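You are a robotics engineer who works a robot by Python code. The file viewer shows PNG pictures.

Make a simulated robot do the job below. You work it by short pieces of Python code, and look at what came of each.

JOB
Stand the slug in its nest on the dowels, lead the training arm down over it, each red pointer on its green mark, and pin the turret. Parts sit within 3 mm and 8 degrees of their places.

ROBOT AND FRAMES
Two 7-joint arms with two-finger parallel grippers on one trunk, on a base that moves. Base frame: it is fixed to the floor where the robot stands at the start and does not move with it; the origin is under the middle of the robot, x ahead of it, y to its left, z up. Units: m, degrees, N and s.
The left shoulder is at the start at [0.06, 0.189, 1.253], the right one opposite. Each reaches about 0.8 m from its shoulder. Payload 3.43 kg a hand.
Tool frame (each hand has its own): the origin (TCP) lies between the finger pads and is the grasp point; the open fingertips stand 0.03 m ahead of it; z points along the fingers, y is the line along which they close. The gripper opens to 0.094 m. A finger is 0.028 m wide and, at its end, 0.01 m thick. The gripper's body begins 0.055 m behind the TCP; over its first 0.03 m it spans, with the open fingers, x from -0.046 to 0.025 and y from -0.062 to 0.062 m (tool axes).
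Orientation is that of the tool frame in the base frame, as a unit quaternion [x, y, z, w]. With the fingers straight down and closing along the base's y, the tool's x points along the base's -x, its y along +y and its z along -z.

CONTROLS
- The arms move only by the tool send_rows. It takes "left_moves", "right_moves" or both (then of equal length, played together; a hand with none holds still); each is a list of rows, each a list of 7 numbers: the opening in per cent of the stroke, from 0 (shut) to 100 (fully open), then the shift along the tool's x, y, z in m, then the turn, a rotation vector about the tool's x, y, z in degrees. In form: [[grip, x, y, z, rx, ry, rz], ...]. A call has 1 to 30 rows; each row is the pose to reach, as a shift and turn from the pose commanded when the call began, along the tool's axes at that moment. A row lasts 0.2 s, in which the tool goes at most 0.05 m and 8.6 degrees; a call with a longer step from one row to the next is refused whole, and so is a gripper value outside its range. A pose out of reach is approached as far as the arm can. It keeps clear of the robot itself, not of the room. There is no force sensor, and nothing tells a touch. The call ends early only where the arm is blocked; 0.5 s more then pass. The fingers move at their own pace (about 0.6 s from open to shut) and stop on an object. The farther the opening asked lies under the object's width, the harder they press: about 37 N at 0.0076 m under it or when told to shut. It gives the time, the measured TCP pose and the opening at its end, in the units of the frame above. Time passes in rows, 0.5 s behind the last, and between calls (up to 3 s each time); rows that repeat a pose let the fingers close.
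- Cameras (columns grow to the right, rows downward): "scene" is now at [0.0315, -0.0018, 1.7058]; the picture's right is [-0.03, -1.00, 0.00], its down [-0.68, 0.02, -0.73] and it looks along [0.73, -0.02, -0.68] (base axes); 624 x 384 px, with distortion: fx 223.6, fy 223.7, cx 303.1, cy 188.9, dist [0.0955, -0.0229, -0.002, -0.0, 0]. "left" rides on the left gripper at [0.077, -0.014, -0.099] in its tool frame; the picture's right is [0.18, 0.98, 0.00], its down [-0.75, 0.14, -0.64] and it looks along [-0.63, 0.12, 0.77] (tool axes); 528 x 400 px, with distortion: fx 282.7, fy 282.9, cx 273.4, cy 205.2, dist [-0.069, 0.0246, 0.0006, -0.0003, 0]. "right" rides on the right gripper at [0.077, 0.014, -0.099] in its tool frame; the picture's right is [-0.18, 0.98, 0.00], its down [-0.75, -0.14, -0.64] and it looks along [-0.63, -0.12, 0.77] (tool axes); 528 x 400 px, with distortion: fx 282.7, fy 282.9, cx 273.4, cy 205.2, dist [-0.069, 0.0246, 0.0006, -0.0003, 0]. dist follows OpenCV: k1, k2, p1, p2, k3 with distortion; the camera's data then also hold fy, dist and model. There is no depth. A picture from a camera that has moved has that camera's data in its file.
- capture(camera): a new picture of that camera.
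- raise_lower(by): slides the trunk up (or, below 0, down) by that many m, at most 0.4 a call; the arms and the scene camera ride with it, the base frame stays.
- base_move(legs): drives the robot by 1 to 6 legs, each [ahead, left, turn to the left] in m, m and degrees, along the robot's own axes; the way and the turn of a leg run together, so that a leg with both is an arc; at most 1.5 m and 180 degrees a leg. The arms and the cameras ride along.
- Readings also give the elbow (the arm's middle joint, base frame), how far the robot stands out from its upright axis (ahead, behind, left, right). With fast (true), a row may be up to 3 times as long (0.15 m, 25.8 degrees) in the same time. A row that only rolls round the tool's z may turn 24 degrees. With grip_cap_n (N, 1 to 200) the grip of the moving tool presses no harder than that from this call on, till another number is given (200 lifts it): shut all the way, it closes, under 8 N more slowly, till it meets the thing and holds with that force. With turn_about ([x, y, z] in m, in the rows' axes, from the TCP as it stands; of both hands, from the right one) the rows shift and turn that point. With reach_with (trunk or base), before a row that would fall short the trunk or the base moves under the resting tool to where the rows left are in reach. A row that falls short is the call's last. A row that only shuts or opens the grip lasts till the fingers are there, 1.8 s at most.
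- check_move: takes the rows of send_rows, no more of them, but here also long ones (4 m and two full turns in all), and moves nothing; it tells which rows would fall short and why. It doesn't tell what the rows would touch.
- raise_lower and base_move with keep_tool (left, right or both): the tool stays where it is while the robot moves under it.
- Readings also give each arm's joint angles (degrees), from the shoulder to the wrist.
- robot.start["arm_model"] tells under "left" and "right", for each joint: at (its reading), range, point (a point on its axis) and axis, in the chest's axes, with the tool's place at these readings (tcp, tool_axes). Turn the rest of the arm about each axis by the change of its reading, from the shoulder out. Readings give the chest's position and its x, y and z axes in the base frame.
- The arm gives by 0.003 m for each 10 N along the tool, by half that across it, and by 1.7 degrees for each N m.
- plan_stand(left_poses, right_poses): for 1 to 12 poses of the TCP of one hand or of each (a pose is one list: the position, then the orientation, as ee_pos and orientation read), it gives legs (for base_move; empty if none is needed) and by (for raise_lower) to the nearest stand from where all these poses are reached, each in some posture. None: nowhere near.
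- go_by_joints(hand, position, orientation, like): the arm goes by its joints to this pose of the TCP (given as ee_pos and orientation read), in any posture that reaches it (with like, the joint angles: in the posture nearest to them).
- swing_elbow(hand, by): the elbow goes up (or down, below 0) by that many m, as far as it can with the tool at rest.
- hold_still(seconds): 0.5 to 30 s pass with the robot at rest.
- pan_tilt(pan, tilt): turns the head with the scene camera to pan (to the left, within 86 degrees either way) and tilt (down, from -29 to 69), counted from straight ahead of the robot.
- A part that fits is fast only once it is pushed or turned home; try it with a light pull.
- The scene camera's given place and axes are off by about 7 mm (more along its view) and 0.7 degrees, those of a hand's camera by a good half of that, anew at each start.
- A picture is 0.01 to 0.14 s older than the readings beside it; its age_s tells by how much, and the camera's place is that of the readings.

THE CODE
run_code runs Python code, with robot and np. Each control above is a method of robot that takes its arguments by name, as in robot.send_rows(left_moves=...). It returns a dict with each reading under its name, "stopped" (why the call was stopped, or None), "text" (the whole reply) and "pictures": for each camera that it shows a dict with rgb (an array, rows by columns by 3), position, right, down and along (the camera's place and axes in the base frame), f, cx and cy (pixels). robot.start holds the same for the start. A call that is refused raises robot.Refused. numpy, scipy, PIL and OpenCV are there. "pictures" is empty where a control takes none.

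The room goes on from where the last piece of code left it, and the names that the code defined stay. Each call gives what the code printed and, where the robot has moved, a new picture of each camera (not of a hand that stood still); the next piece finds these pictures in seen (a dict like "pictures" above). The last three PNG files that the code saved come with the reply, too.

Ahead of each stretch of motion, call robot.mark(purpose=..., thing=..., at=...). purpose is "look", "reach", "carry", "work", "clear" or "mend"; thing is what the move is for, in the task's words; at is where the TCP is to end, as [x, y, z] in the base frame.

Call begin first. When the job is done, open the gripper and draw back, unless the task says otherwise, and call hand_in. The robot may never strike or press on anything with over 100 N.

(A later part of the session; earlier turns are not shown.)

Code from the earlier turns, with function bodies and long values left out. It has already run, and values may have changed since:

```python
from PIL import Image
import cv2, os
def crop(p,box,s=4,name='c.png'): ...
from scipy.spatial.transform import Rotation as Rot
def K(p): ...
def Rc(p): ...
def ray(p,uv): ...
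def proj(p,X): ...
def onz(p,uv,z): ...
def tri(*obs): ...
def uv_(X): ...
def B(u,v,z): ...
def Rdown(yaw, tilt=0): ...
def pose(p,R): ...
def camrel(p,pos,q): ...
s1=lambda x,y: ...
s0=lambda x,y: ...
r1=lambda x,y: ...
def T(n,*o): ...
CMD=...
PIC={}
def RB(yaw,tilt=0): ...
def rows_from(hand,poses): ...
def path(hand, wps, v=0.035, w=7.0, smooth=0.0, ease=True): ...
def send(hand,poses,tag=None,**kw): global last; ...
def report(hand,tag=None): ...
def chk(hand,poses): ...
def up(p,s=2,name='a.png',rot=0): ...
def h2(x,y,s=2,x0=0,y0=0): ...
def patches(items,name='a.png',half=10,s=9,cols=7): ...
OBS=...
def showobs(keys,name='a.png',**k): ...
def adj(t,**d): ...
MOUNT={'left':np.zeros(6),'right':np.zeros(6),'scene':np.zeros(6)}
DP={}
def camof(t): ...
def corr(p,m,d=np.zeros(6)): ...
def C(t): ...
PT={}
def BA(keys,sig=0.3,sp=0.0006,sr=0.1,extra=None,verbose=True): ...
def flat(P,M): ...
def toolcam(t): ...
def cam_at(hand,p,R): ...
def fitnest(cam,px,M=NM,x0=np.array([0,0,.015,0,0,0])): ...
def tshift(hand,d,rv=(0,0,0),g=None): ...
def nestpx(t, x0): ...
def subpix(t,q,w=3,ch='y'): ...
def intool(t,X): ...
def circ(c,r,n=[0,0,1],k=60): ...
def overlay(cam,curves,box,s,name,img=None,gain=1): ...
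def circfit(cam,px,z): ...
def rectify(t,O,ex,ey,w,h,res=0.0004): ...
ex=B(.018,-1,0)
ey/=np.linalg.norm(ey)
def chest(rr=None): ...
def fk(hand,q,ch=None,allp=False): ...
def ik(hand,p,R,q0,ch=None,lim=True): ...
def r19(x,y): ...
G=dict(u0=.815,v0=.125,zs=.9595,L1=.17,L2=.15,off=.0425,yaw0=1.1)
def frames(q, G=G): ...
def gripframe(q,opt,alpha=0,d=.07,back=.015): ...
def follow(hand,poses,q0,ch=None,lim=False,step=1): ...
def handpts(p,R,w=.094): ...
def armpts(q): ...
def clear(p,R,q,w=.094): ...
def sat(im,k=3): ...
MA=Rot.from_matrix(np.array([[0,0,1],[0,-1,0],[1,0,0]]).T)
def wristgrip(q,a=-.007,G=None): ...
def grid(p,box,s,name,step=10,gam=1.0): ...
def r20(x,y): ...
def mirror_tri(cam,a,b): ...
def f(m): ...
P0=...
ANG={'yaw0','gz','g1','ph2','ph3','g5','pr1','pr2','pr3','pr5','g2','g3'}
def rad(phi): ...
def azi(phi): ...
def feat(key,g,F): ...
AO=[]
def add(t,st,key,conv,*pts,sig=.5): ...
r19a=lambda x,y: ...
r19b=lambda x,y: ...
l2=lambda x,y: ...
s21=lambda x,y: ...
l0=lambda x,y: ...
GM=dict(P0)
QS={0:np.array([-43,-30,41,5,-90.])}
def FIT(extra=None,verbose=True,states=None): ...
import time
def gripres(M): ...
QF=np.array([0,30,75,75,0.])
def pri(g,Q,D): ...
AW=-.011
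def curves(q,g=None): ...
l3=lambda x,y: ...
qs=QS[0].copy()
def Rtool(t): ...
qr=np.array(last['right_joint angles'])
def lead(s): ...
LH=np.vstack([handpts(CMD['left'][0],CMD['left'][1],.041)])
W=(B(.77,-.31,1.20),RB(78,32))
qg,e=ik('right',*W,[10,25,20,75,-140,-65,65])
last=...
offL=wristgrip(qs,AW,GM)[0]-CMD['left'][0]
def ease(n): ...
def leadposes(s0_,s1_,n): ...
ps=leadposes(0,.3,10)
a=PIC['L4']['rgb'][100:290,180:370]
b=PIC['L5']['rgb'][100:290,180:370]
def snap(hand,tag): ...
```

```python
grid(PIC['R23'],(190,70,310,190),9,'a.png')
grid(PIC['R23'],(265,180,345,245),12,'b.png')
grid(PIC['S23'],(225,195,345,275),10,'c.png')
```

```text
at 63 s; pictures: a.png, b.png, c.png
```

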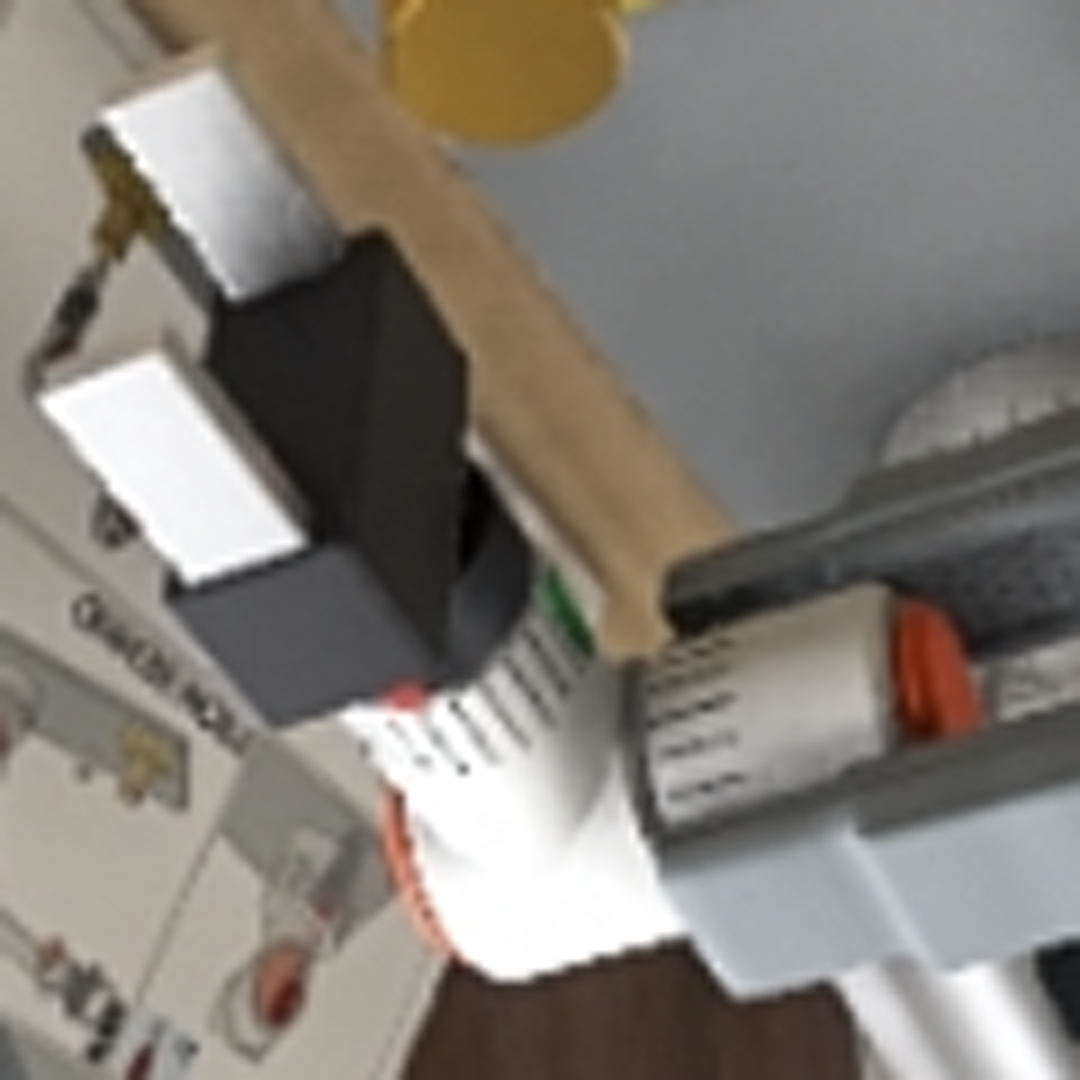

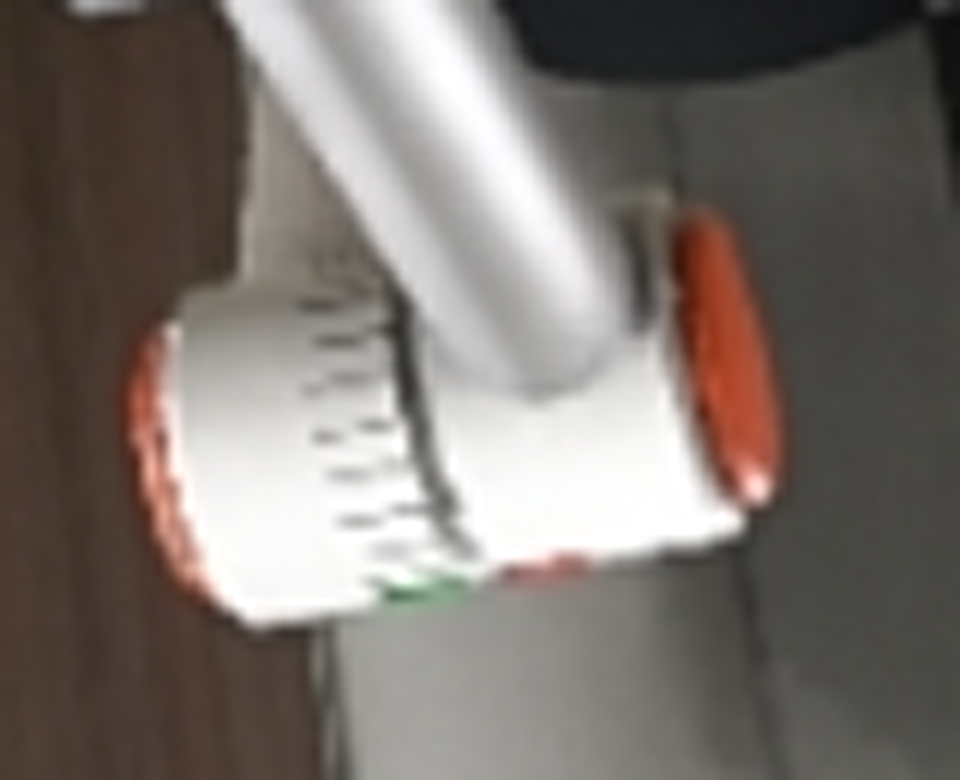

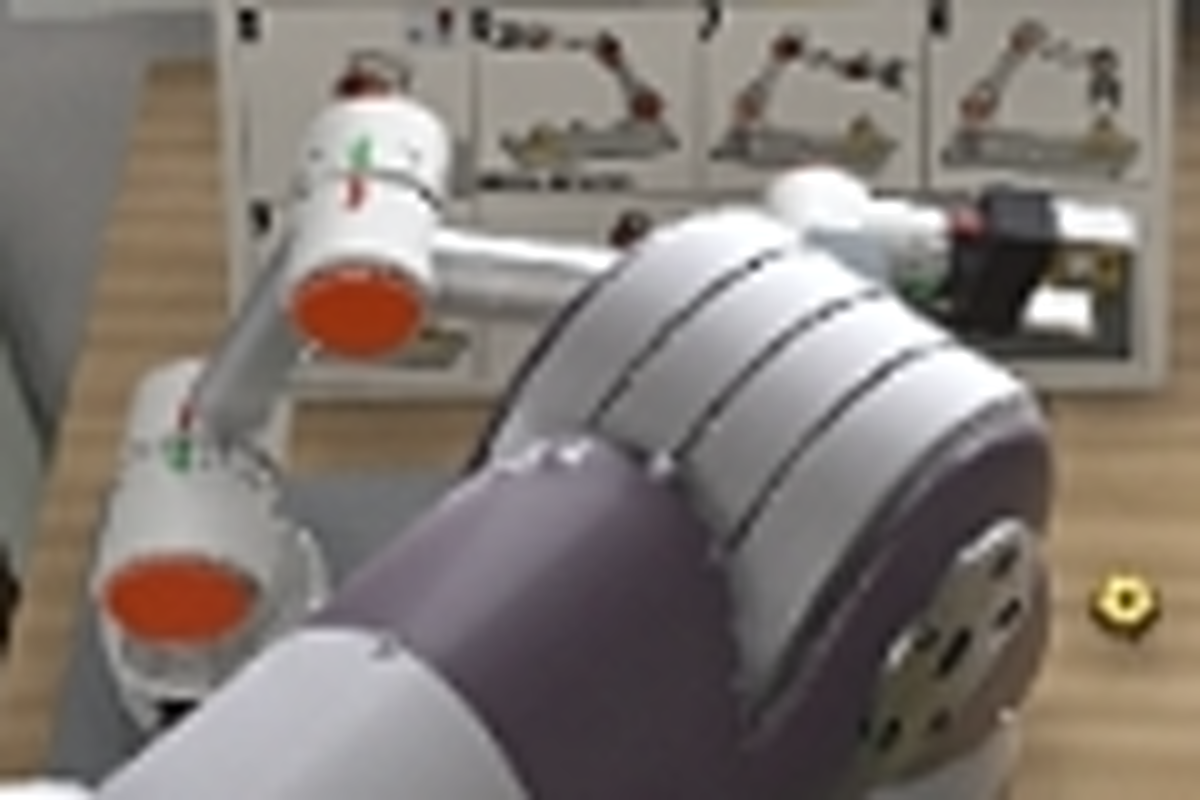

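```python
r23=lambda x,y:h2(x,y,9,190,70);r23b=lambda x,y:h2(x,y,12,265,180);s23=lambda x,y:h2(x,y,10,225,195);l6=lambda x,y:h2(x,y,3.5,150,0)
QS[1]=lead(1).copy()
for k,q in {(-1,1,1):(161,598),(-1,-1,1):(352,543),(-1,-1,0):(447,665),(-1,1,0):(272,732),(1,-1,1):(385,228),(1,-1,0):(472,358)}.items(): add('R23',1,('blk',*k),r23,q,sig=.7)
add('R23',1,('tick5',0),r23,(568,612),sig=1)
add('R23',1,('hous',3),r23,(860,587),(760,610),(530,980),(670,942))
add('R23',1,('seam',3),r23,(636,700),(638,780),sig=.7)
add('R23',1,('cap',2,'n'),r23b,(735,355),sig=.7)
add('R23',1,('seam',2),r23b,(398,310),(415,420),(450,520))
add('R23',1,('hous',2),r23b,(280,627),(700,547),(205,290))
add('R23',1,('fore',),r23b,(228,10),(375,240),(495,10),(615,255),sig=.7)
for i,q in enumerate([(400,548),(380,515),(365,472),(355,430),(347,382),(350,335)]): add('R23',1,('tick2',i+1),r23b,q,sig=.8)
add('L6',1,('cap',3,'n'),l6,(428,745),sig=1)
add('L6',1,('fore',),l6,(403,5),(338,540),(700,5),(553,560),sig=1)
for key,q in {('cap',2,'n'):(355,313),('tick2',0):(360,152),('red2',):(355,192),('cap',1,'n'):(178,603),('tick1',0):(178,455),('red1',):(187,415),('red5',):(965,222)}.items(): add('S23',1,key,s23,q,sig=.3)
for n in ('lbB','lbF'): add('R23',1,('W',n),lambda x,y:(x,y),subpix('R23',proj(C('R23'),PT[n])[0],2))
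patches([(n,PIC['R23'],proj(C('R23'),PT[n])[0]) for n in ('lbB','lbF','wL','sBR','dR')]+[(n,PIC['S23'],proj(C('S23'),PT[n])[0]) for n in ('wL','b1','b2')],'a.png',cols=8)
GM.update(ph2=-30,pr1=-30,pr2=-105);P0.update(ph2=-30,pr1=-30,pr2=-105,pr3=-180);GM['pr3']=-180
FIT(pri)
print(uv_(frames(QS[1],GM)[4][0]-frames(QF,GM)[4][0])*1000)
```

```text
big R20 ('seam', 2) [1.5]
  big R19 ('seam', 2) [-1.1]
  big L3 ('tip', 1) [-0.  -2.5]
  big S23 ('tick2', 0) [ 1. -0.]
cost 88.91005414016976 450
u0 819.6(0.7), v0 124.4(0.7), yaw0 1.1(0.1), zs 958.0(0.8), L1 170.0(0.5), L2 159.2(0.6), off 35.8(0.5), rb 42.0(0.3), zt 887.8(0.9), gz 45.2(0.5), rt 64.0(0.5), ztab 905.9(1.0), zpost 896.2(1.0), zr 902.8(1.3), r1 30.0(0.2), s1 19.5(0.5), t1 9.8(0.4), g1 -0.2(0.6), c1n -33.0(1.3), c1f 60.3(0.8), ru 16.1(0.2), au 38.3(0.4), r2 25.0(0.3), s2 18.7(0.5), t2 26.9(0.7), c2n -21.8(1.0), c2f 60.9(0.9), rf 13.8(0.1), af -0.2(0.4), ph2 -16.0(1.9), r3 20.4(0.1), s3 17.7(0.5), t3 8.9(0.5), c3n -22.4(0.9), c3f 59.1(0.9), ph3 -29.2(0.8), r4 17.2(0.2), h4 45.7(0.3), t4 38.0(0.3), g5 -0.2(0.7), bx 28.9(0.2), by 12.3(0.2), bz0 59.1(0.3), bz1 83.1(0.4), fx 25.8(0.6), fz 116.2(0.9), pr1 -28.6(2.7), pr2 -99.3(3.3), pr5 -2.2(8.9), k1 28.0(1.7), k2 8.7(1.6), k5 54.6(1.9)
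state 0 [-45.13 -30.03  45.     0.16 -89.68] [0.29 0.32 0.48 0.36 0.49]
state 1 [  0.08  28.36  75.51   0.72 -89.4 ] [0.23 0.35 0.5  0.57 0.78]
L1 [ 0.2  0.  -1.3] [-0.21  0.01  0.12]
L2 [ 0.7 -0.3  0.1] [ 0.   -0.04  0.04]
L3 [-0.1 -1.8  1.8] [0.02 0.12 0.04]
L6 [2.  4.  2.7] [ 0.04 -0.08  0.12]
R19 [ 0.4  1.2 -1.1] [-0.1   0.03 -0.03]
R20 [0.5 0.4 3.7] [ 0.28 -0.11 -0.06]
R23 [ 0.3  1.1 -0.2] [ 0.07 -0.04  0.04]
S0 [ 0.3 -0.1 -0.3] [ 0.12 -0.02 -0.22]
S21 [-0.2 -0.7  1.2] [ 0.    0.01 -0.03]
S23 [-0.  -0.4  0.3] [ 0.09  0.11 -0.28]
[0.2774 3.5136 5.3985]
at 63 s; pictures: a.png
```

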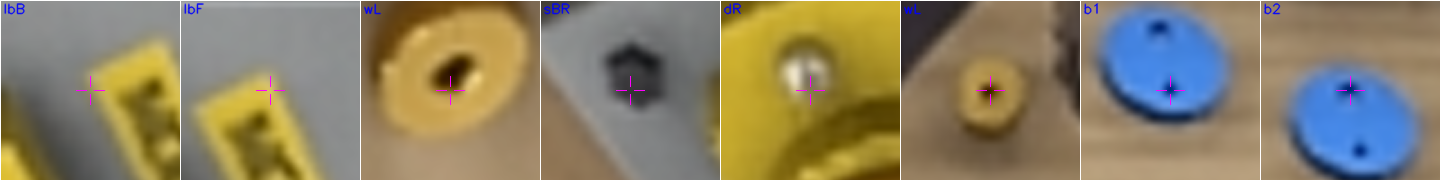

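```python
AO[:]=[(t,s_,(('tick2',k[1]+1) if (t=='R23' and k[0]=='tick2') else k),uv,sg) for t,s_,k,uv,sg in AO]
AO[:]=[a for a in AO if not(a[0]=='R23' and a[2][0]=='W')]
idf=lambda x,y:(x,y)
c=corr(PIC['R23'],MOUNT['right'])
for n,o in dict(lbB=(0,-13),lbF=(0,-19),wL=(2,-15),sBR=(2,-11),dR=(-5,-12)).items(): add('R23',1,('W',n),idf,tuple(proj(c,PT[n])[0]+np.array(o)/9))
c=corr(PIC['S23'],MOUNT['scene'])
for n,o in dict(wL=(0,1),b1=(1,0)).items(): add('S23',1,('W',n),idf,tuple(proj(c,PT[n])[0]+np.array(o)/9),sig=.3)
GM.update(ph2=-30)
FIT(pri)
print(uv_(frames(QS[1],GM)[4][0]-frames(QF,GM)[4][0])*1000)
Image.fromarray(rectify('L6',B(1.03,-.08,.99),ex,ey,.2,.18,.0002)).save('a.png')
up(PIC['L6'],2,'b.png')
```

```text
big R20 ('seam', 2) [1.5]
  big R19 ('seam', 2) [-1.2]
  big L3 ('tip', 1) [-0.  -2.5]
cost 85.82644514548038 460
u0 819.7(0.7), v0 124.6(0.6), yaw0 1.1(0.1), zs 958.4(0.7), L1 170.2(0.5), L2 159.1(0.6), off 35.9(0.5), rb 42.0(0.3), zt 888.2(0.9), gz 45.2(0.5), rt 64.0(0.5), ztab 906.4(1.0), zpost 896.6(1.0), zr 903.2(1.3), r1 30.1(0.2), s1 19.5(0.5), t1 9.8(0.4), g1 -0.3(0.6), c1n -33.0(1.2), c1f 60.4(0.8), ru 16.1(0.2), au 38.4(0.4), r2 25.0(0.3), s2 18.8(0.5), t2 27.1(0.7), c2n -21.6(0.9), c2f 61.0(0.9), rf 13.8(0.1), af -0.2(0.4), ph2 -28.9(1.7), r3 20.4(0.1), s3 17.8(0.5), t3 9.0(0.5), c3n -22.3(0.9), c3f 59.2(0.9), ph3 -29.3(0.8), r4 17.2(0.2), h4 45.7(0.3), t4 38.0(0.3), g5 -0.2(0.7), bx 28.9(0.2), by 12.3(0.2), bz0 59.1(0.3), bz1 83.1(0.4), fx 25.8(0.6), fz 116.2(0.9), pr1 -30.6(2.6), pr2 -103.4(2.8), pr5 -7.0(6.7), k1 28.0(1.7), k2 8.9(1.6), k5 52.7(1.7)
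state 0 [-45.12 -30.02  45.07   0.09 -89.68] [0.29 0.31 0.48 0.36 0.49]
state 1 [  0.05  28.53  75.4    0.65 -89.38] [0.22 0.3  0.44 0.57 0.78]
L1 [ 0.2  0.1 -1. ] [-0.17  0.01  0.1 ]
L2 [ 0.7 -0.2  0.4] [ 0.   -0.07  0.05]
L3 [-0.  -1.7  2.2] [0.04 0.11 0.05]
L6 [1.9 3.8 3. ] [ 0.05 -0.08  0.12]
R19 [ 0.4  1.2 -0.7] [-0.07  0.03 -0.03]
R20 [0.5 0.5 4. ] [ 0.31 -0.12 -0.06]
R23 [ 0.4  1.5 -0.3] [ 0.07 -0.03  0.  ]
S0 [ 0.2 -0.1 -0.1] [ 0.14 -0.02 -0.23]
S21 [-0.2 -0.7  1.5] [ 0.02  0.   -0.04]
S23 [ 0.6  0.1 -0.4] [ 0.01  0.   -0.04]
[0.1621 3.1055 5.0267]
at 63 s; pictures: a.png, b.png
```

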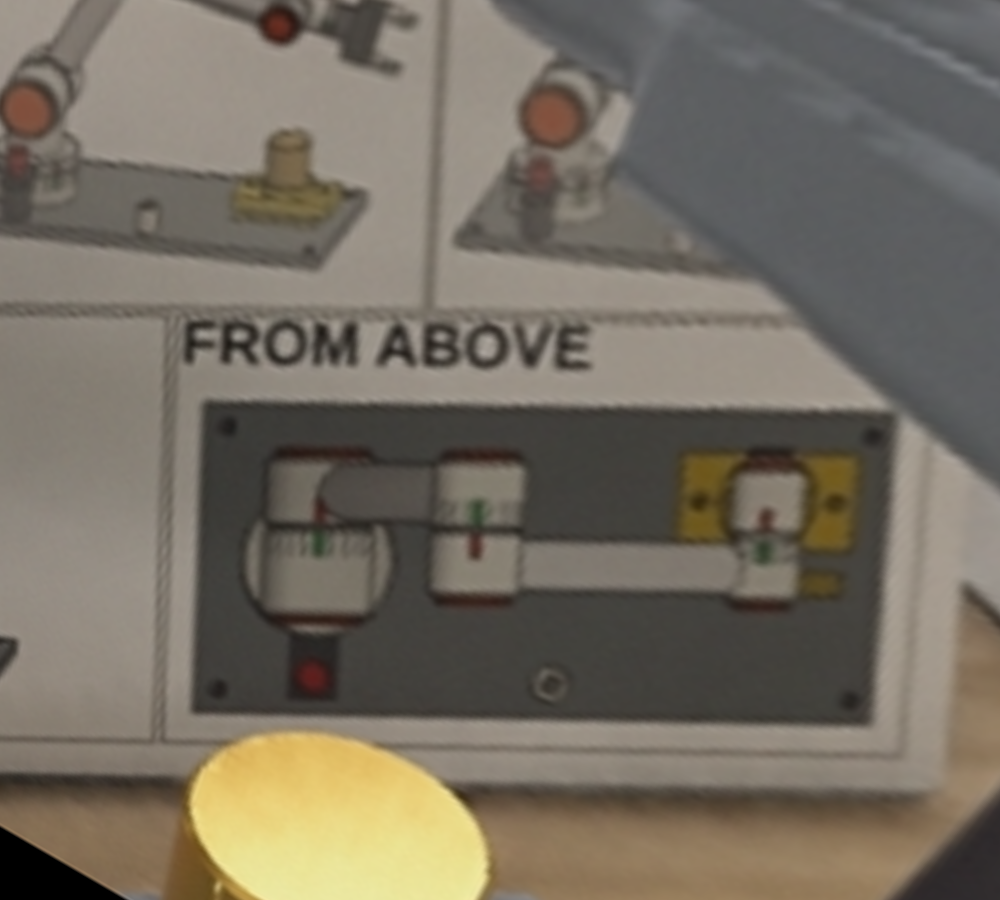

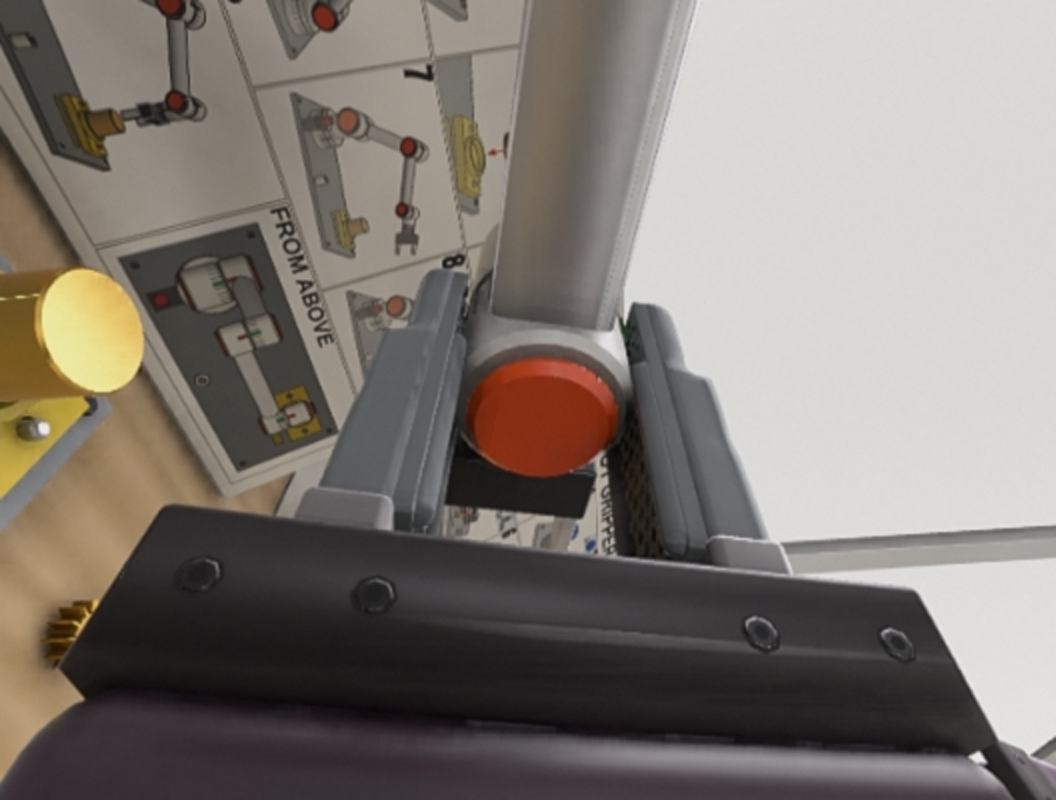

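```python
PT['slug']=np.r_[((PT['dL']+PT['dR'])/2)[:2],.9305]
c=corr(PIC['L6'],MOUNT['left'])
cs=[(circ(PT['slug'],.019),(0,0,255)),(circ(PT['dR'],.002),(0,0,255)),(circ(PT['pBR'],.001),(0,0,255))]
a=overlay(c,cs,(0,120,90,240),7,'a.png');b=overlay(C('L6'),cs,(0,120,90,240),7,'a.png')
c2=overlay(C('R23'),cs,(200,0,290,120),7,'a.png')
Image.fromarray(np.hstack([a,b,c2])).save('a.png')
```

```text
at 63 s; pictures: a.png
```

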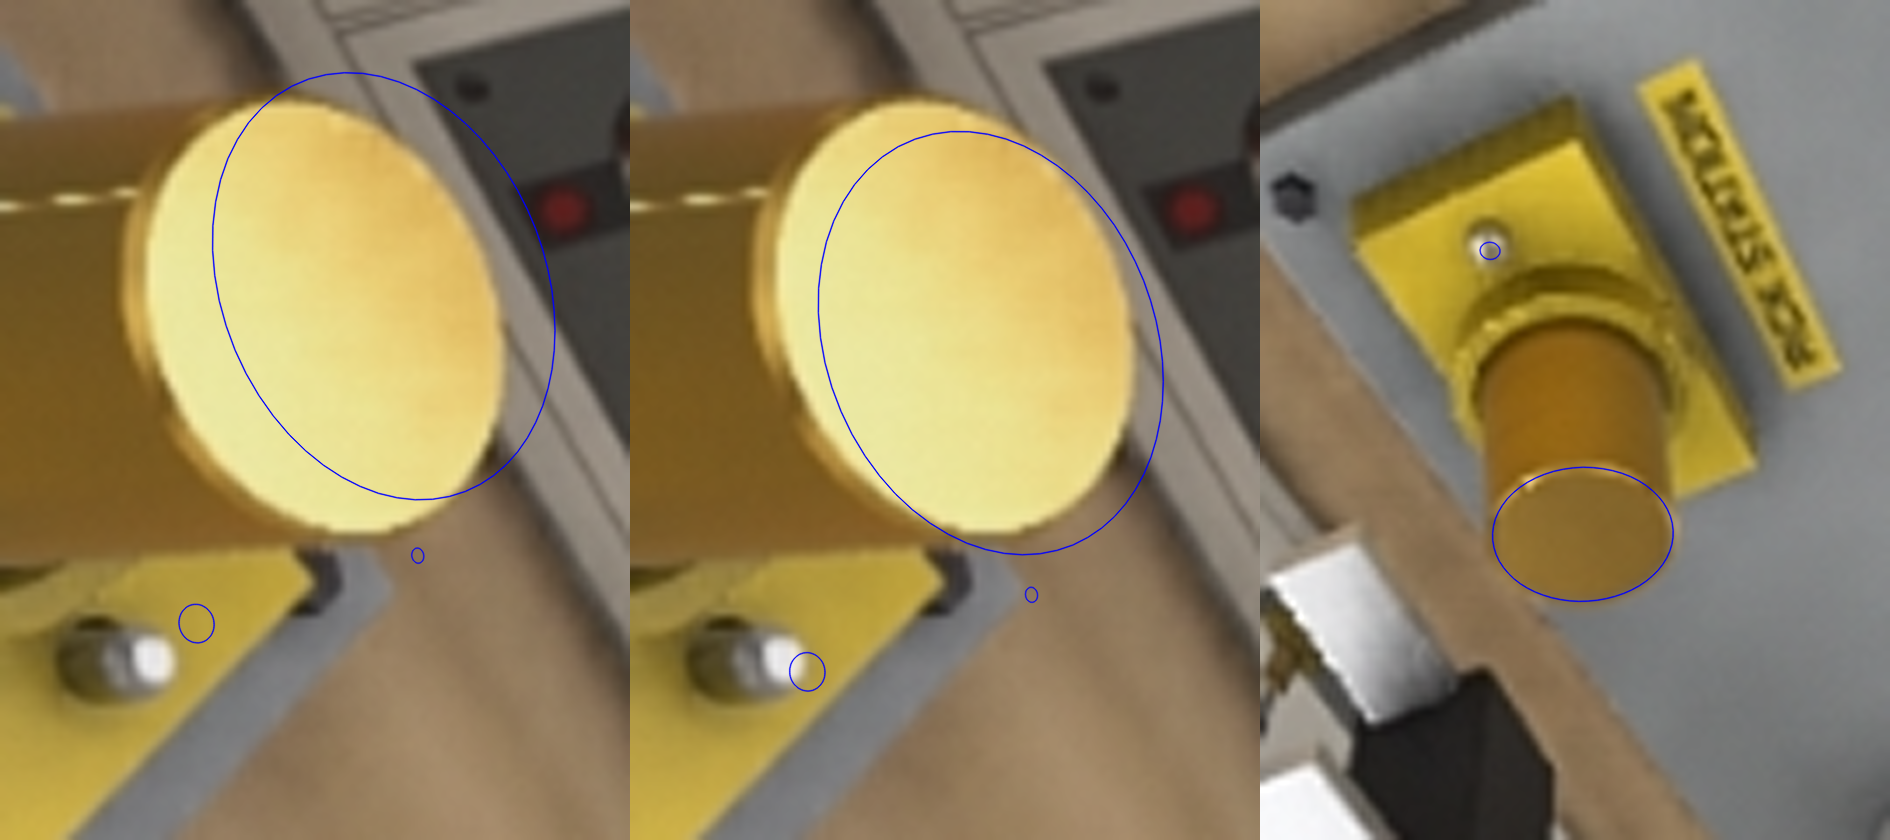

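```python
l6b=lambda x,y:h2(x,y,7,0,120)
add('L6',1,('W','slug'),l6b,(322,313));add('L6',1,('W','dR'),l6b,(152,661));add('L6',1,('W','pBR'),l6b,(396,592),sig=1)
add('R23',1,('W','slug'),lambda x,y:h2(x,y,7,200,0),(1585-1260,540))
for t in ['R0','R1','R2','R3','R4','R6','R7','R11','R16','S1']:
    for n,uv in OBS[t].items():
        if n in PT: AO.append((t,0,('W',n),uv,.7 if n in('pBR','sBR','sFR','dR','dL') else .35))
AO[:]=[a for a in AO if not(a[0]=='S21' and a[2][0]=='W')]
def blockres(cam,obs,ft):
    o,R,f_=cam;out=[]
    for key,n,sig in obs:
        ff=ft(key)
        if ff[0]=='pt':
            c=(ff[1]-o)@R;out+=list((c[:2]/c[2]-n[:2])*f_/sig);continue
        d=R@n;d/=np.sqrt(d@d);w=ff[1]-o;ax=ff[2]
        cr=lambda a,b:np.array([a[1]*b[2]-a[2]*b[1],a[2]*b[0]-a[0]*b[2],a[0]*b[1]-a[1]*b[0]])
        if ff[0]=='cyl':
            m=cr(d,ax);mn=np.sqrt(m@m);m/=mn;dep=(w@d-(w@ax)*(d@ax))/mn**2;out.append((abs(w@m)-ff[3])/dep*f_/sig)
        else:
            if ff[0]=='flat':
                tt=(w@ax)/(d@ax)
            else:
                wp=-w+(w@ax)*ax;dp=d-(d@ax)*ax;A=dp@dp;Bq=wp@dp;tt=(-Bq-np.sqrt(max(Bq*Bq-A*(wp@wp-ff[3]**2),0)))/A
            h=(o+tt*d-ff[1]);rr=h-(h@ax)*ax;rr/=np.sqrt(rr@rr);m=cr(d,cr(ax,rr));m/=np.sqrt(m@m)
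            out.append((ff[1]+ff[3]*rr-o)@m/tt*f_/sig)
    return np.array(out)
def JOINT(iters=6,verbose=True,extra=None):
    names=list(P0);pics=sorted({a[0] for a in AO});sts=sorted({a[1] for a in AO});pts=sorted({a[2][1] for a in AO if a[2][0]=='W'})
    sc=np.array([1. if n in ANG else .001 for n in names]);s6=np.r_[[.001]*3,[np.radians(1)]*3]
    parts={'g':np.array([GM[n] for n in names])/sc}
    for s_ in sts: parts[('q',s_)]=QS[s_].copy()
    for t in pics: parts[('d',t)]=DP.get(t,np.zeros(6))/s6
    for c in MOUNT: parts[('m',c)]=MOUNT[c]/s6
    for n in pts: parts[('p',n)]=PT[n]*1000
    q0={s_:QS[s_].copy() for s_ in sts};p0={n:PT[n]*1000 for n in pts}
    idx={};k=0
    for a,v in parts.items(): idx[a]=slice(k,k+len(v));k+=len(v)
    x=np.concatenate(list(parts.values()));blocks=[]
    gd=lambda x:dict(zip(names,x[idx['g']]*sc))
    def mk(t,s_,obs,W):
        def fn(x):
            c=corr(PIC[t],x[idx[('m',camof(t))]]*s6,x[idx[('d',t)]]*s6)
            if W: ft=lambda key:('pt',x[idx[('p',key[1])]]/1000)
            else:
                g=gd(x);F=frames(x[idx[('q',s_)]],g);memo={}
                def ft(key):
                    if key not in memo: memo[key]=feat(key,g,F)
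                    return memo[key]
            return blockres((c['position'],Rc(c),c['f']),obs,ft)
        dep=[('m',camof(t)),('d',t)]+([('p',k_[1]) for k_,_,_ in obs] if W else ['g',('q',s_)])
        lab=[k_ for k_,_,_ in obs for _ in range(2 if (W or feat(k_,GM,frames(QF,GM))[0]=='pt') else 1)]
        return (t,fn,list(dict.fromkeys(dep)),True,lab)
    for t in pics:
        p=PIC[t]
        for W in (True,False):
            o=[a for a in AO if a[0]==t and (a[2][0]=='W')==W]
            if o:
                nn=cv2.undistortPointsIter(np.array([[a[3] for a in o]],float),K(p),np.array(p['dist'],float),None,None,(3,100,1e-9)).reshape(-1,2)
                blocks.append(mk(t,o[0][1],[(a[2],np.r_[n,1.],a[4]) for a,n in zip(o,nn)],W))
        kk=2 if camof(t)=='scene' else 1
        blocks.append(('dp',lambda x,t=t,kk=kk:x[idx[('d',t)]]/np.r_[[.9*kk]*3,[.11*kk]*3],[('d',t)],False,None))
    blocks.append(('g',lambda x:(x[idx['g']]*sc-[P0[n] for n in names])/[.15 if n=='yaw0' else 60 if n in ANG else .015 for n in names],['g'],False,None))
    for s_ in sts: blocks.append(('q',lambda x,s_=s_:(x[idx[('q',s_)]]-q0[s_])/30,[('q',s_)],False,None))
    for n in pts: blocks.append(('p',lambda x,n=n:(x[idx[('p',n)]]-p0[n])/50,[('p',n)],False,None))
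    for c in MOUNT: blocks.append(('m',lambda x,c=c:x[idx[('m',c)]]/np.r_[3,3,4.5,.3,.3,.3]/(1.8 if c=='scene' else 1),[('m',c)],False,None))
    def gr(x):
        o,pp=gripres({c:x[idx[('m',c)]]*s6 for c in('left','right')});return np.r_[o,((pp[2][2]+pp[3][2])/2-.029)/.002,(pp[2][0]+pp[3][0])/2/.001]
    blocks.append(('grip',gr,[('m','left'),('m','right')],True,None))
    def misc(x):
        P={n:x[idx[('p',n)]]/1000 for n in pts};g=gd(x);ring=(P['dL']+P['dR'])/2
        return np.r_[flat(P,None),(g['L1']-.17)/.0005,(g['L2']-.16)/.0007,(frames(QF,g)[4][0]-ring)[:2]/.0015,g['af']/.0005,(P['slug']-ring)[:2]/.0005,(P['slug'][2]-P['lbF'][2]-.062)/.001,(P['lbF'][2]-P['hR'][2])/.0007]
    blocks.append(('misc',misc,['g']+[('p',n) for n in('hR','hL','cFR','cFL','cBL','cBR','dL','dR','slug','lbF')],False,None))
    if extra: blocks.append(('extra',lambda x:np.array(extra(gd(x),{s_:x[idx[('q',s_)]] for s_ in sts})),['g']+[('q',s_) for s_ in sts],False,None))
    for it in range(iters):
        H=np.zeros((k,k));b=np.zeros(k);cost=0
        for nm,fn,dep,rob,lab in blocks:
            r0=fn(x);cols=np.concatenate([np.arange(k)[idx[a]] for a in dep]);J=np.zeros((len(r0),len(cols)))
            for j,cj in enumerate(cols):
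                xx=x.copy();xx[cj]+=.01;J[:,j]=(fn(xx)-r0)/.01
            w=1/np.sqrt(1+(r0/2)**2) if rob else np.ones(len(r0))
            H[np.ix_(cols,cols)]+=J.T@(J*w[:,None]);b[cols]+=J.T@(w*r0);cost+=(w*r0**2).sum()
        dx=-np.linalg.solve(H,b);x=x+dx
        if np.abs(dx).max()<.03: break
    GM.update(gd(x));G.update({a:GM[a] for a in G})
    for s_ in sts: QS[s_]=x[idx[('q',s_)]].copy()
    for t in pics: DP[t]=x[idx[('d',t)]]*s6
    for c in MOUNT: MOUNT[c]=x[idx[('m',c)]]*s6
    for n in pts: PT[n]=x[idx[('p',n)]]/1000
    sd=np.sqrt(np.diag(np.linalg.inv(H)))
    print('cost',round(cost),'it',it,'step',np.abs(dx).max().round(2))
    for nm,fn,dep,rob,lab in blocks:
        if lab:
            for l_,e in zip(lab,fn(x)):
                if abs(e)>2.7: print('  big',nm,l_,round(e,1))
    for s_ in sts: print('state',s_,np.round(QS[s_],2),np.round(sd[idx[('q',s_)]],2))
    if verbose:
        print(', '.join('%s %.1f(%.1f)'%(n,v,d) for n,v,d in zip(names,x[idx['g']],sd[idx['g']]) if d<(50 if n in ANG else 12)))
        for t in pics: print(t,np.round(uv_(DP[t][:3])*1000,1),np.round(np.degrees(DP[t][3:]),2),end=' | ')
        print();print(toolcam('L1')['position'],toolcam('R20')['position'],gripres(MOUNT)[1][2:],'misc',np.round(misc(x),1))
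        print({n:uv_(PT[n]) for n in('lbF','dL','dR','slug')})
t0=time.time();JOINT();print(time.time()-t0)
print(uv_(frames(QS[1],GM)[4][0]-frames(QF,GM)[4][0])*1000)
```

```text
cost 181 it 3 step 0.02
state 0 [-45.03 -30.13  45.28  -0.07 -89.65] [0.28 0.26 0.41 0.32 0.47]
state 1 [ -0.17  29.11  74.49   0.87 -89.52] [0.2  0.27 0.37 0.52 0.75]
u0 820.5(0.7), v0 125.1(0.6), yaw0 1.1(0.1), zs 955.1(0.7), L1 170.1(0.4), L2 159.8(0.5), off 35.9(0.5), rb 41.9(0.3), zt 885.1(0.8), gz 45.1(0.5), rt 64.0(0.5), ztab 903.2(1.0), zpost 893.4(1.0), zr 899.6(1.3), r1 30.0(0.2), s1 19.3(0.5), t1 9.6(0.4), g1 -0.3(0.6), c1n -33.4(1.2), c1f 60.1(0.8), ru 16.0(0.2), au 38.3(0.4), r2 25.1(0.3), s2 18.7(0.5), t2 27.2(0.7), c2n -21.4(0.9), c2f 60.7(0.9), rf 13.6(0.1), af -0.0(0.4), ph2 -29.1(1.6), r3 20.2(0.1), s3 17.8(0.5), t3 9.2(0.5), c3n -21.7(0.8), c3f 58.8(0.9), ph3 -29.6(0.8), r4 17.0(0.2), h4 45.3(0.3), t4 37.7(0.2), g5 -0.3(0.7), bx 28.5(0.2), by 12.2(0.2), bz0 58.6(0.3), bz1 82.3(0.4), fx 25.5(0.5), fz 115.1(0.8), pr1 -30.1(2.6), pr2 -104.0(2.8), pr5 -7.8(7.0), k1 27.6(1.7), k2 9.6(1.6), k5 51.8(1.6)
L1 [0.2 0.2 0.2] [-0.01 -0.04  0.01] | L2 [0.5 0.4 0. ] [-0.01 -0.02  0.05] | L3 [-0.3 -0.5  1. ] [0.01 0.02 0.02] | L6 [-0.3  0.5 -0.5] [ 0.01  0.07 -0.  ] | R0 [0.3 0.3 0.3] [ 0.04 -0.06  0.04] | R1 [ 0.4 -0.3 -0.1] [-0.02 -0.06  0.03] | R11 [0.4 0.4 0.4] [ 0.02 -0.01 -0.03] | R16 [-0.  -0.3  0.1] [-0.01  0.04 -0.02] | R19 [ 0.1  0.  -0.7] [-0.07  0.02 -0.03] | R2 [-0.5  0.2  0.4] [0.03 0.05 0.  ] | R20 [-0.1 -0.1  0.2] [ 0.02 -0.03 -0.03] | R23 [ 0.1  0.1 -0.2] [-0.01 -0.01  0.  ] | R3 [-0.3 -0.1 -0.6] [-0.02 -0.09  0.03] | R4 [-0.6 -0.4  0.4] [-0.   -0.02  0.01] | R6 [ 0.2 -0.6 -0.7] [-0.03 -0.01  0.01] | R7 [-0.2  0.4 -0.2] [0.   0.02 0.02] | S0 [-0. -0.  0.] [ 0.05  0.   -0.09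] | S1 [ 0.1 -0.  -0.1] [-0.   -0.02 -0.  ] | S21 [-0.1  0.1  0.4] [-0.01 -0.06  0.06] | S23 [ 0.2 -0.3 -0.5] [ 0.   -0.01  0.02] | 
[ 0.0789 -0.0131 -0.0973] [ 0.0721  0.0122 -0.0935] [array([0.0126, 0.0012, 0.0305]), array([-0.0128,  0.0005,  0.0281])] misc [ 0.   0.1 -0.6  0.3  0.5 -0.3 -0.4  0.2 -0.3 -0.1  0.1 -0.1 -0.7  2.2
 -0.5 -0.9]
{'lbF': array([ 0.811 , -0.1566,  0.8629]), 'dL': array([ 0.8605, -0.0775,  0.8808]), 'dR': array([ 0.8614, -0.15  ,  0.8809]), 'slug': array([ 0.8609, -0.1126,  0.9244])}
6.469686985015869
[-0.7266  1.213   5.1028]
at 63 s; pictures: none, as the robot has not moved
```

```python
qm=np.r_[0,30,75,QS[1][3:]]
p1,R1_=wristgrip(QS[1],AW,GM);p2,R2_=wristgrip(qm,AW,GM)
print(uv_(p2-p1)*1000)
a=(CMD['left'][0]+p2-p1,R2_*R1_.inv()*CMD['left'][1],0)
send('left',path('left',[a],v=.004),'L7')
snap('right','R24');snap('scene','S24')
cs=curves(qm)+[(circ(PT['slug'],.019),(0,160,0))]
a=overlay(C('L7'),cs,(0,90,340,260),3,'a.png');_=overlay(C('R24'),cs,(190,50,350,250),5,'b.png')
```

```text
[ 0.729  -1.3514 -5.1028]
L7 left t 64.3 uvz [ 0.8112 -0.1158  1.0612] err mm [-1.4 -1.1  2.3] rot err [ 0.22 -0.18  0.23] w 0.0398 q [-42.6, 53.0, 28.7, 95.7, 43.9, -88.3, -108.3]
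at 64 s; pictures: scene, left, a.png, b.png
```

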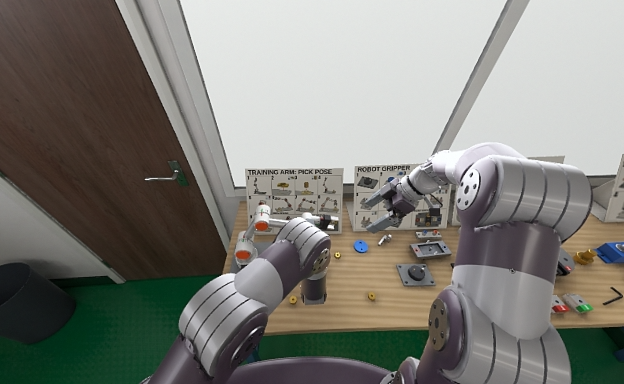

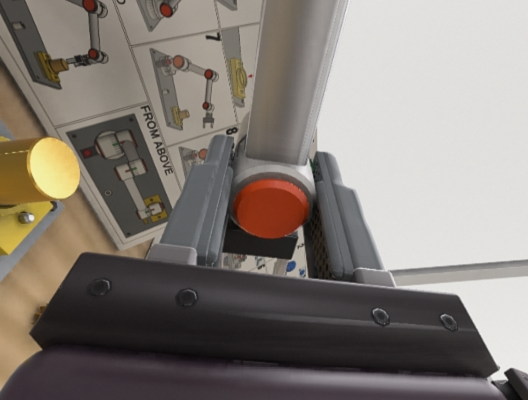

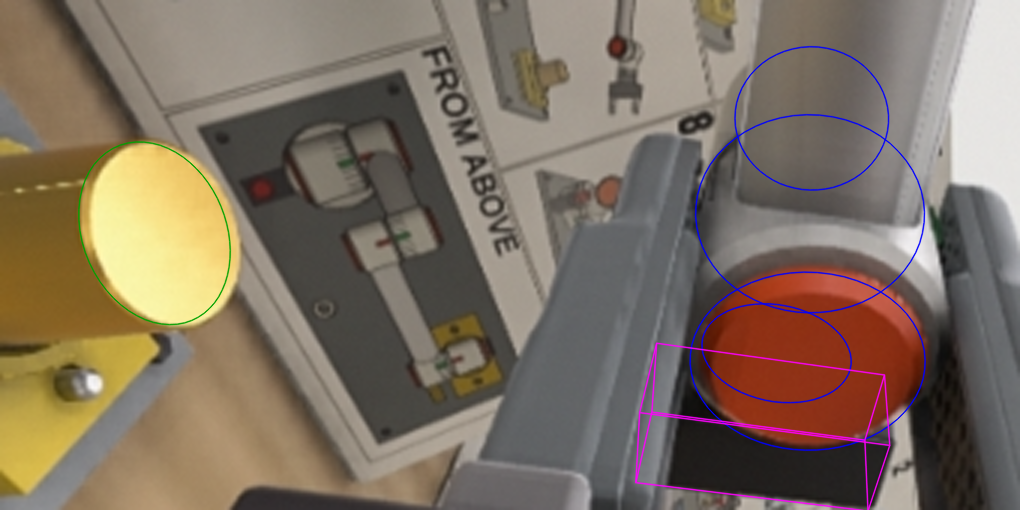

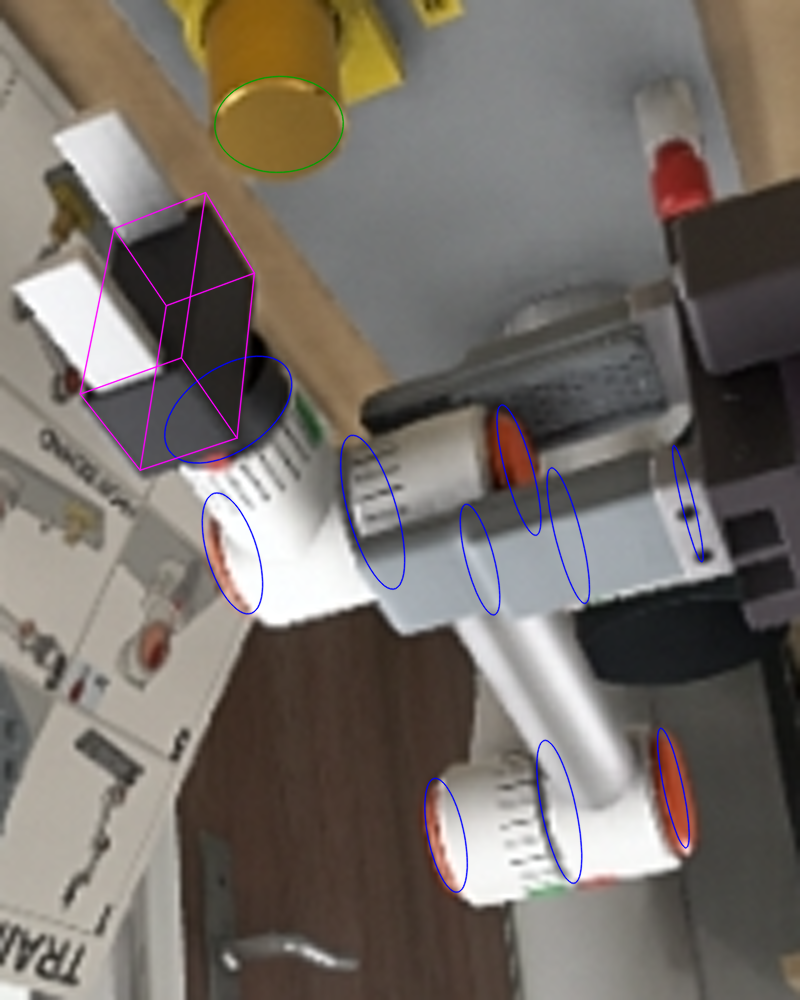

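```python
def blockgrip(q,d=.0755,back=.015):
    p,R=frames(q,GM)[4];return p+R.apply([-back,0,d]),R*MA
qb=np.r_[0,30,75,QS[1][3:]]
bp,bR=blockgrip(qb);print(uv_(bp))
def turn(s):
    sm=lambda k:(lambda k:k*k*(3-2*k))(np.clip(k,0,1))
    return np.r_[qb[:3],qb[3]+(75-qb[3])*s,qb[4]*(1-sm((s-.1)/.8))]
rpre=(bp+bR.apply([0,0,-.055]),bR,55)
ps=path('right',[(bp+bR.apply([.02,0,-.10]),bR,70),rpre],v=.03,smooth=.6)
follow('right',[x[:2] for x in ps]+[(bp,bR)]+[blockgrip(turn(s)) for s in np.linspace(0,1,21)],last['right_joint angles'],step=2)
chk('right',ps+[(bp,bR,55)]+[(*blockgrip(turn(s)),0) for s in np.linspace(0,1,12)])
print('low',[round(handpts(*blockgrip(turn(s)),.024)[:,2].min(),3) for s in np.linspace(0,1,11)])
pL,RL,_=CMD['left']
for LW in [(B(.70,.07,1.17),RB(-8,45),70),(B(.70,.08,1.19),RB(-12,38),70)]:
    pl=path('left',[(pL+RL.apply([0,0,-.075]),RL,70),LW],v=.03,w=8,smooth=.5)
    print(len(pl),[round(float(clear(a,b,qb,.066)),3) for a,b,_ in pl])
    follow('left',[x[:2] for x in pl],last['left_joint angles'],step=4)
    F=frames(qb,GM);c=cam_at('left',*LW[:2])
    print(proj(c,[feat(k,GM,F)[1] for k in (('tick1',0),('tick2',0),('red3',),('tab',))]))
```

```text
[ 0.8622 -0.1903  1.0549]
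   [  19.   18.   22.   85. -146.  -65.   65.] 0.0
   [  11.   23.   25.   73. -153.  -63.   71.] 0.0
   [   4.   32.   26.   60. -161.  -65.   78.] 0.0
   [  -0.   35.   29.   56. -162.  -62.   81.] 0.0
   [  -3.   40.   31.   55. -160.  -54.   80.] 0.0
   [  -1.   41.   31.   55. -156.  -55.   76.] 0.0
   [   1.   43.   32.   56. -146.  -54.   67.] 0.0
   [   4.   40.   35.   62. -130.  -48.   52.] 0.0
   [   5.   36.   41.   71. -100.  -42.   24.] 0.0
   [  4.  36.  44.  81. -62. -48.  -9.] 0.0
   [ -0.  44.  41.  90. -33. -67. -25.] 0.0
   [ -9.  54.  37.  93. -10. -85. -25.] 0.0
   [-19.  62.  33.  91.  10. -93. -17.] 0.0
   [-25.  65.  31.  88.  24. -94.  -9.] 0.0
   [-28.  66.  30.  87.  27. -93.  -2.] 0.0
   [-28.  66.  30.  86.  28. -92.   1.] 0.0
right hand would fall short: row 18, 19, 20, 21 (row 18: the arm would meet the other arm; short by 0.003 m and 3.0 degrees; the last pose is in reach with the trunk moved by -0.4 m; with reach_with the robot looks for a place from which the rows are in reach)
low [np.float64(1.021), np.float64(1.011), np.float64(1.0), np.float64(0.988), np.float64(0.978), np.float64(0.946), np.float64(0.915), np.float64(0.893), np.float64(0.882), np.float64(0.881), np.float64(0.884)]
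18 [0.027, 0.026, 0.037, 0.043, 0.044, 0.046, 0.049, 0.054, 0.044, 0.039, 0.038, 0.043, 0.046, 0.053, 0.062, 0.07, 0.073, 0.075]
   [ -43.   53.   30.   96.   44.  -89. -107.] 0.0
   [-52.  44.  31. 111.  56. -88. -89.] 0.0
   [-46.  27.  30. 125.  55. -72. -66.] 0.0
   [-31.   7.  29. 136.  42. -49. -46.] 0.0
   [ -7. -10.  28. 137.   1. -21.  -4.] 0.0
   [ -5. -10.  27. 137.  -7. -19.   5.] 0.0
[[ 352.5594   38.5283]
 [ 248.3291  171.6467]
 [ 130.8404  100.4469]
 [ 386.7493 -124.7875]]
18 [0.027, 0.026, 0.037, 0.043, 0.044, 0.046, 0.051, 0.053, 0.044, 0.04, 0.042, 0.048, 0.053, 0.061, 0.072, 0.079, 0.085, 0.088]
   [ -43.   53.   30.   96.   44.  -89. -107.] 0.0
   [-52.  43.  31. 111.  57. -87. -90.] 0.0
   [-45.  23.  29. 126.  55. -67. -71.] 0.0
   [-28.   1.  27. 134.  46. -37. -58.] 0.0
   [  -3.  -18.   33.  128.  100.    5. -110.] 0.1
   [  -0.  -14.   26.  131.   96.    7. -105.] 0.0
[[343.6867  47.3429]
 [248.8674 172.7299]
 [140.6194 113.4122]
 [360.9851 -91.54  ]]
at 64 s; pictures: scene
```

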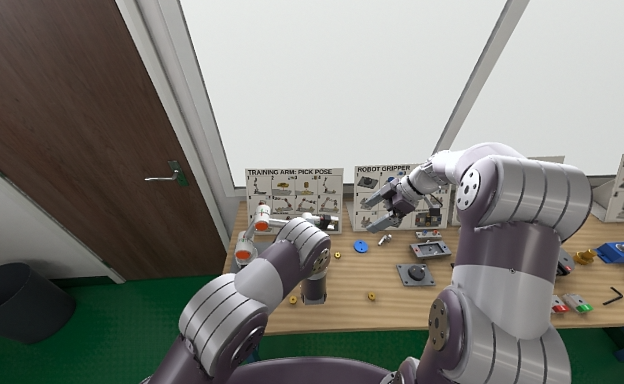

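```python
def send2(pl,pr,tl=None,tr=None,**kw):
    global last
    n=max(len(pl),len(pr));pl=pl+[pl[-1]]*(n-len(pl));pr=[tuple(CMD['right'])]*(n-len(pr))+pr
    last=robot.send_rows(left_moves=rows_from('left',pl),right_moves=rows_from('right',pr),**kw)
    CMD['left']=list(pl[-1]);CMD['right']=list(pr[-1])
    if last['stopped']: print('STOPPED',last['stopped'],last['text'])
    report('left',tl);report('right',tr)
pL,RL,_=CMD['left']
LW=(B(.71,.07,1.16),RB(-8,47),50)
robot.mark(purpose="clear",thing="training arm",at=[float(x) for x in LW[0]])
send('left',[(pL+B(-.001,-.001,.002),RL,68)])
pl=path('left',[(pL+RL.apply([0,0,-.085]),RL,68),LW],v=.03,w=8,smooth=.5)
print([round(float(clear(a,b,qb,.066)),3) for a,b,_ in pl])
pr=path('right',[(bp+bR.apply([.02,0,-.10]),bR,70),rpre],v=.02,w=5,smooth=.6)
print(len(pl),len(pr))
robot.mark(purpose="reach",thing="training arm",at=[float(x) for x in bp])
send2(pl,pr,'L8','R25')
_=overlay(C('L8'),curves(qb),(80,0,420,260),3.5,'a.png');_=overlay(C('R25'),curves(qb),(170,20,400,280),4,'b.png')
```

```text
None left t 65.7 uvz [ 0.8098 -0.1167  1.0605] err mm [-1.8 -1.  -0.4] rot err [ 0.22 -0.1  -0.35] w 0.064 q [-42.6, 52.5, 29.0, 96.3, 43.3, -88.5, -108.1]
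[0.029, 0.027, 0.039, 0.049, 0.051, 0.051, 0.053, 0.056, 0.046, 0.038, 0.035, 0.037, 0.039, 0.044, 0.053, 0.06, 0.061, 0.062]
18 11
L8 left t 70.7 uvz [0.7107 0.0705 1.1607] err mm [0.7 0.5 0.7] rot err [ 0.21  0.05 -0.04] w 0.047 q [-4.3, -9.0, 30.4, 135.7, -6.9, -24.1, 3.5]
R25 right t 70.7 uvz [ 0.8622 -0.2045  1.1066] err mm [ 0.2  0.8 -1.2] rot err [ 0.13  0.23 -0.08] w 0.0521 q [-0.9, 41.7, 13.6, 68.2, -161.0, -57.6, 79.8]
at 71 s; pictures: scene, right, left, a.png, b.png
```

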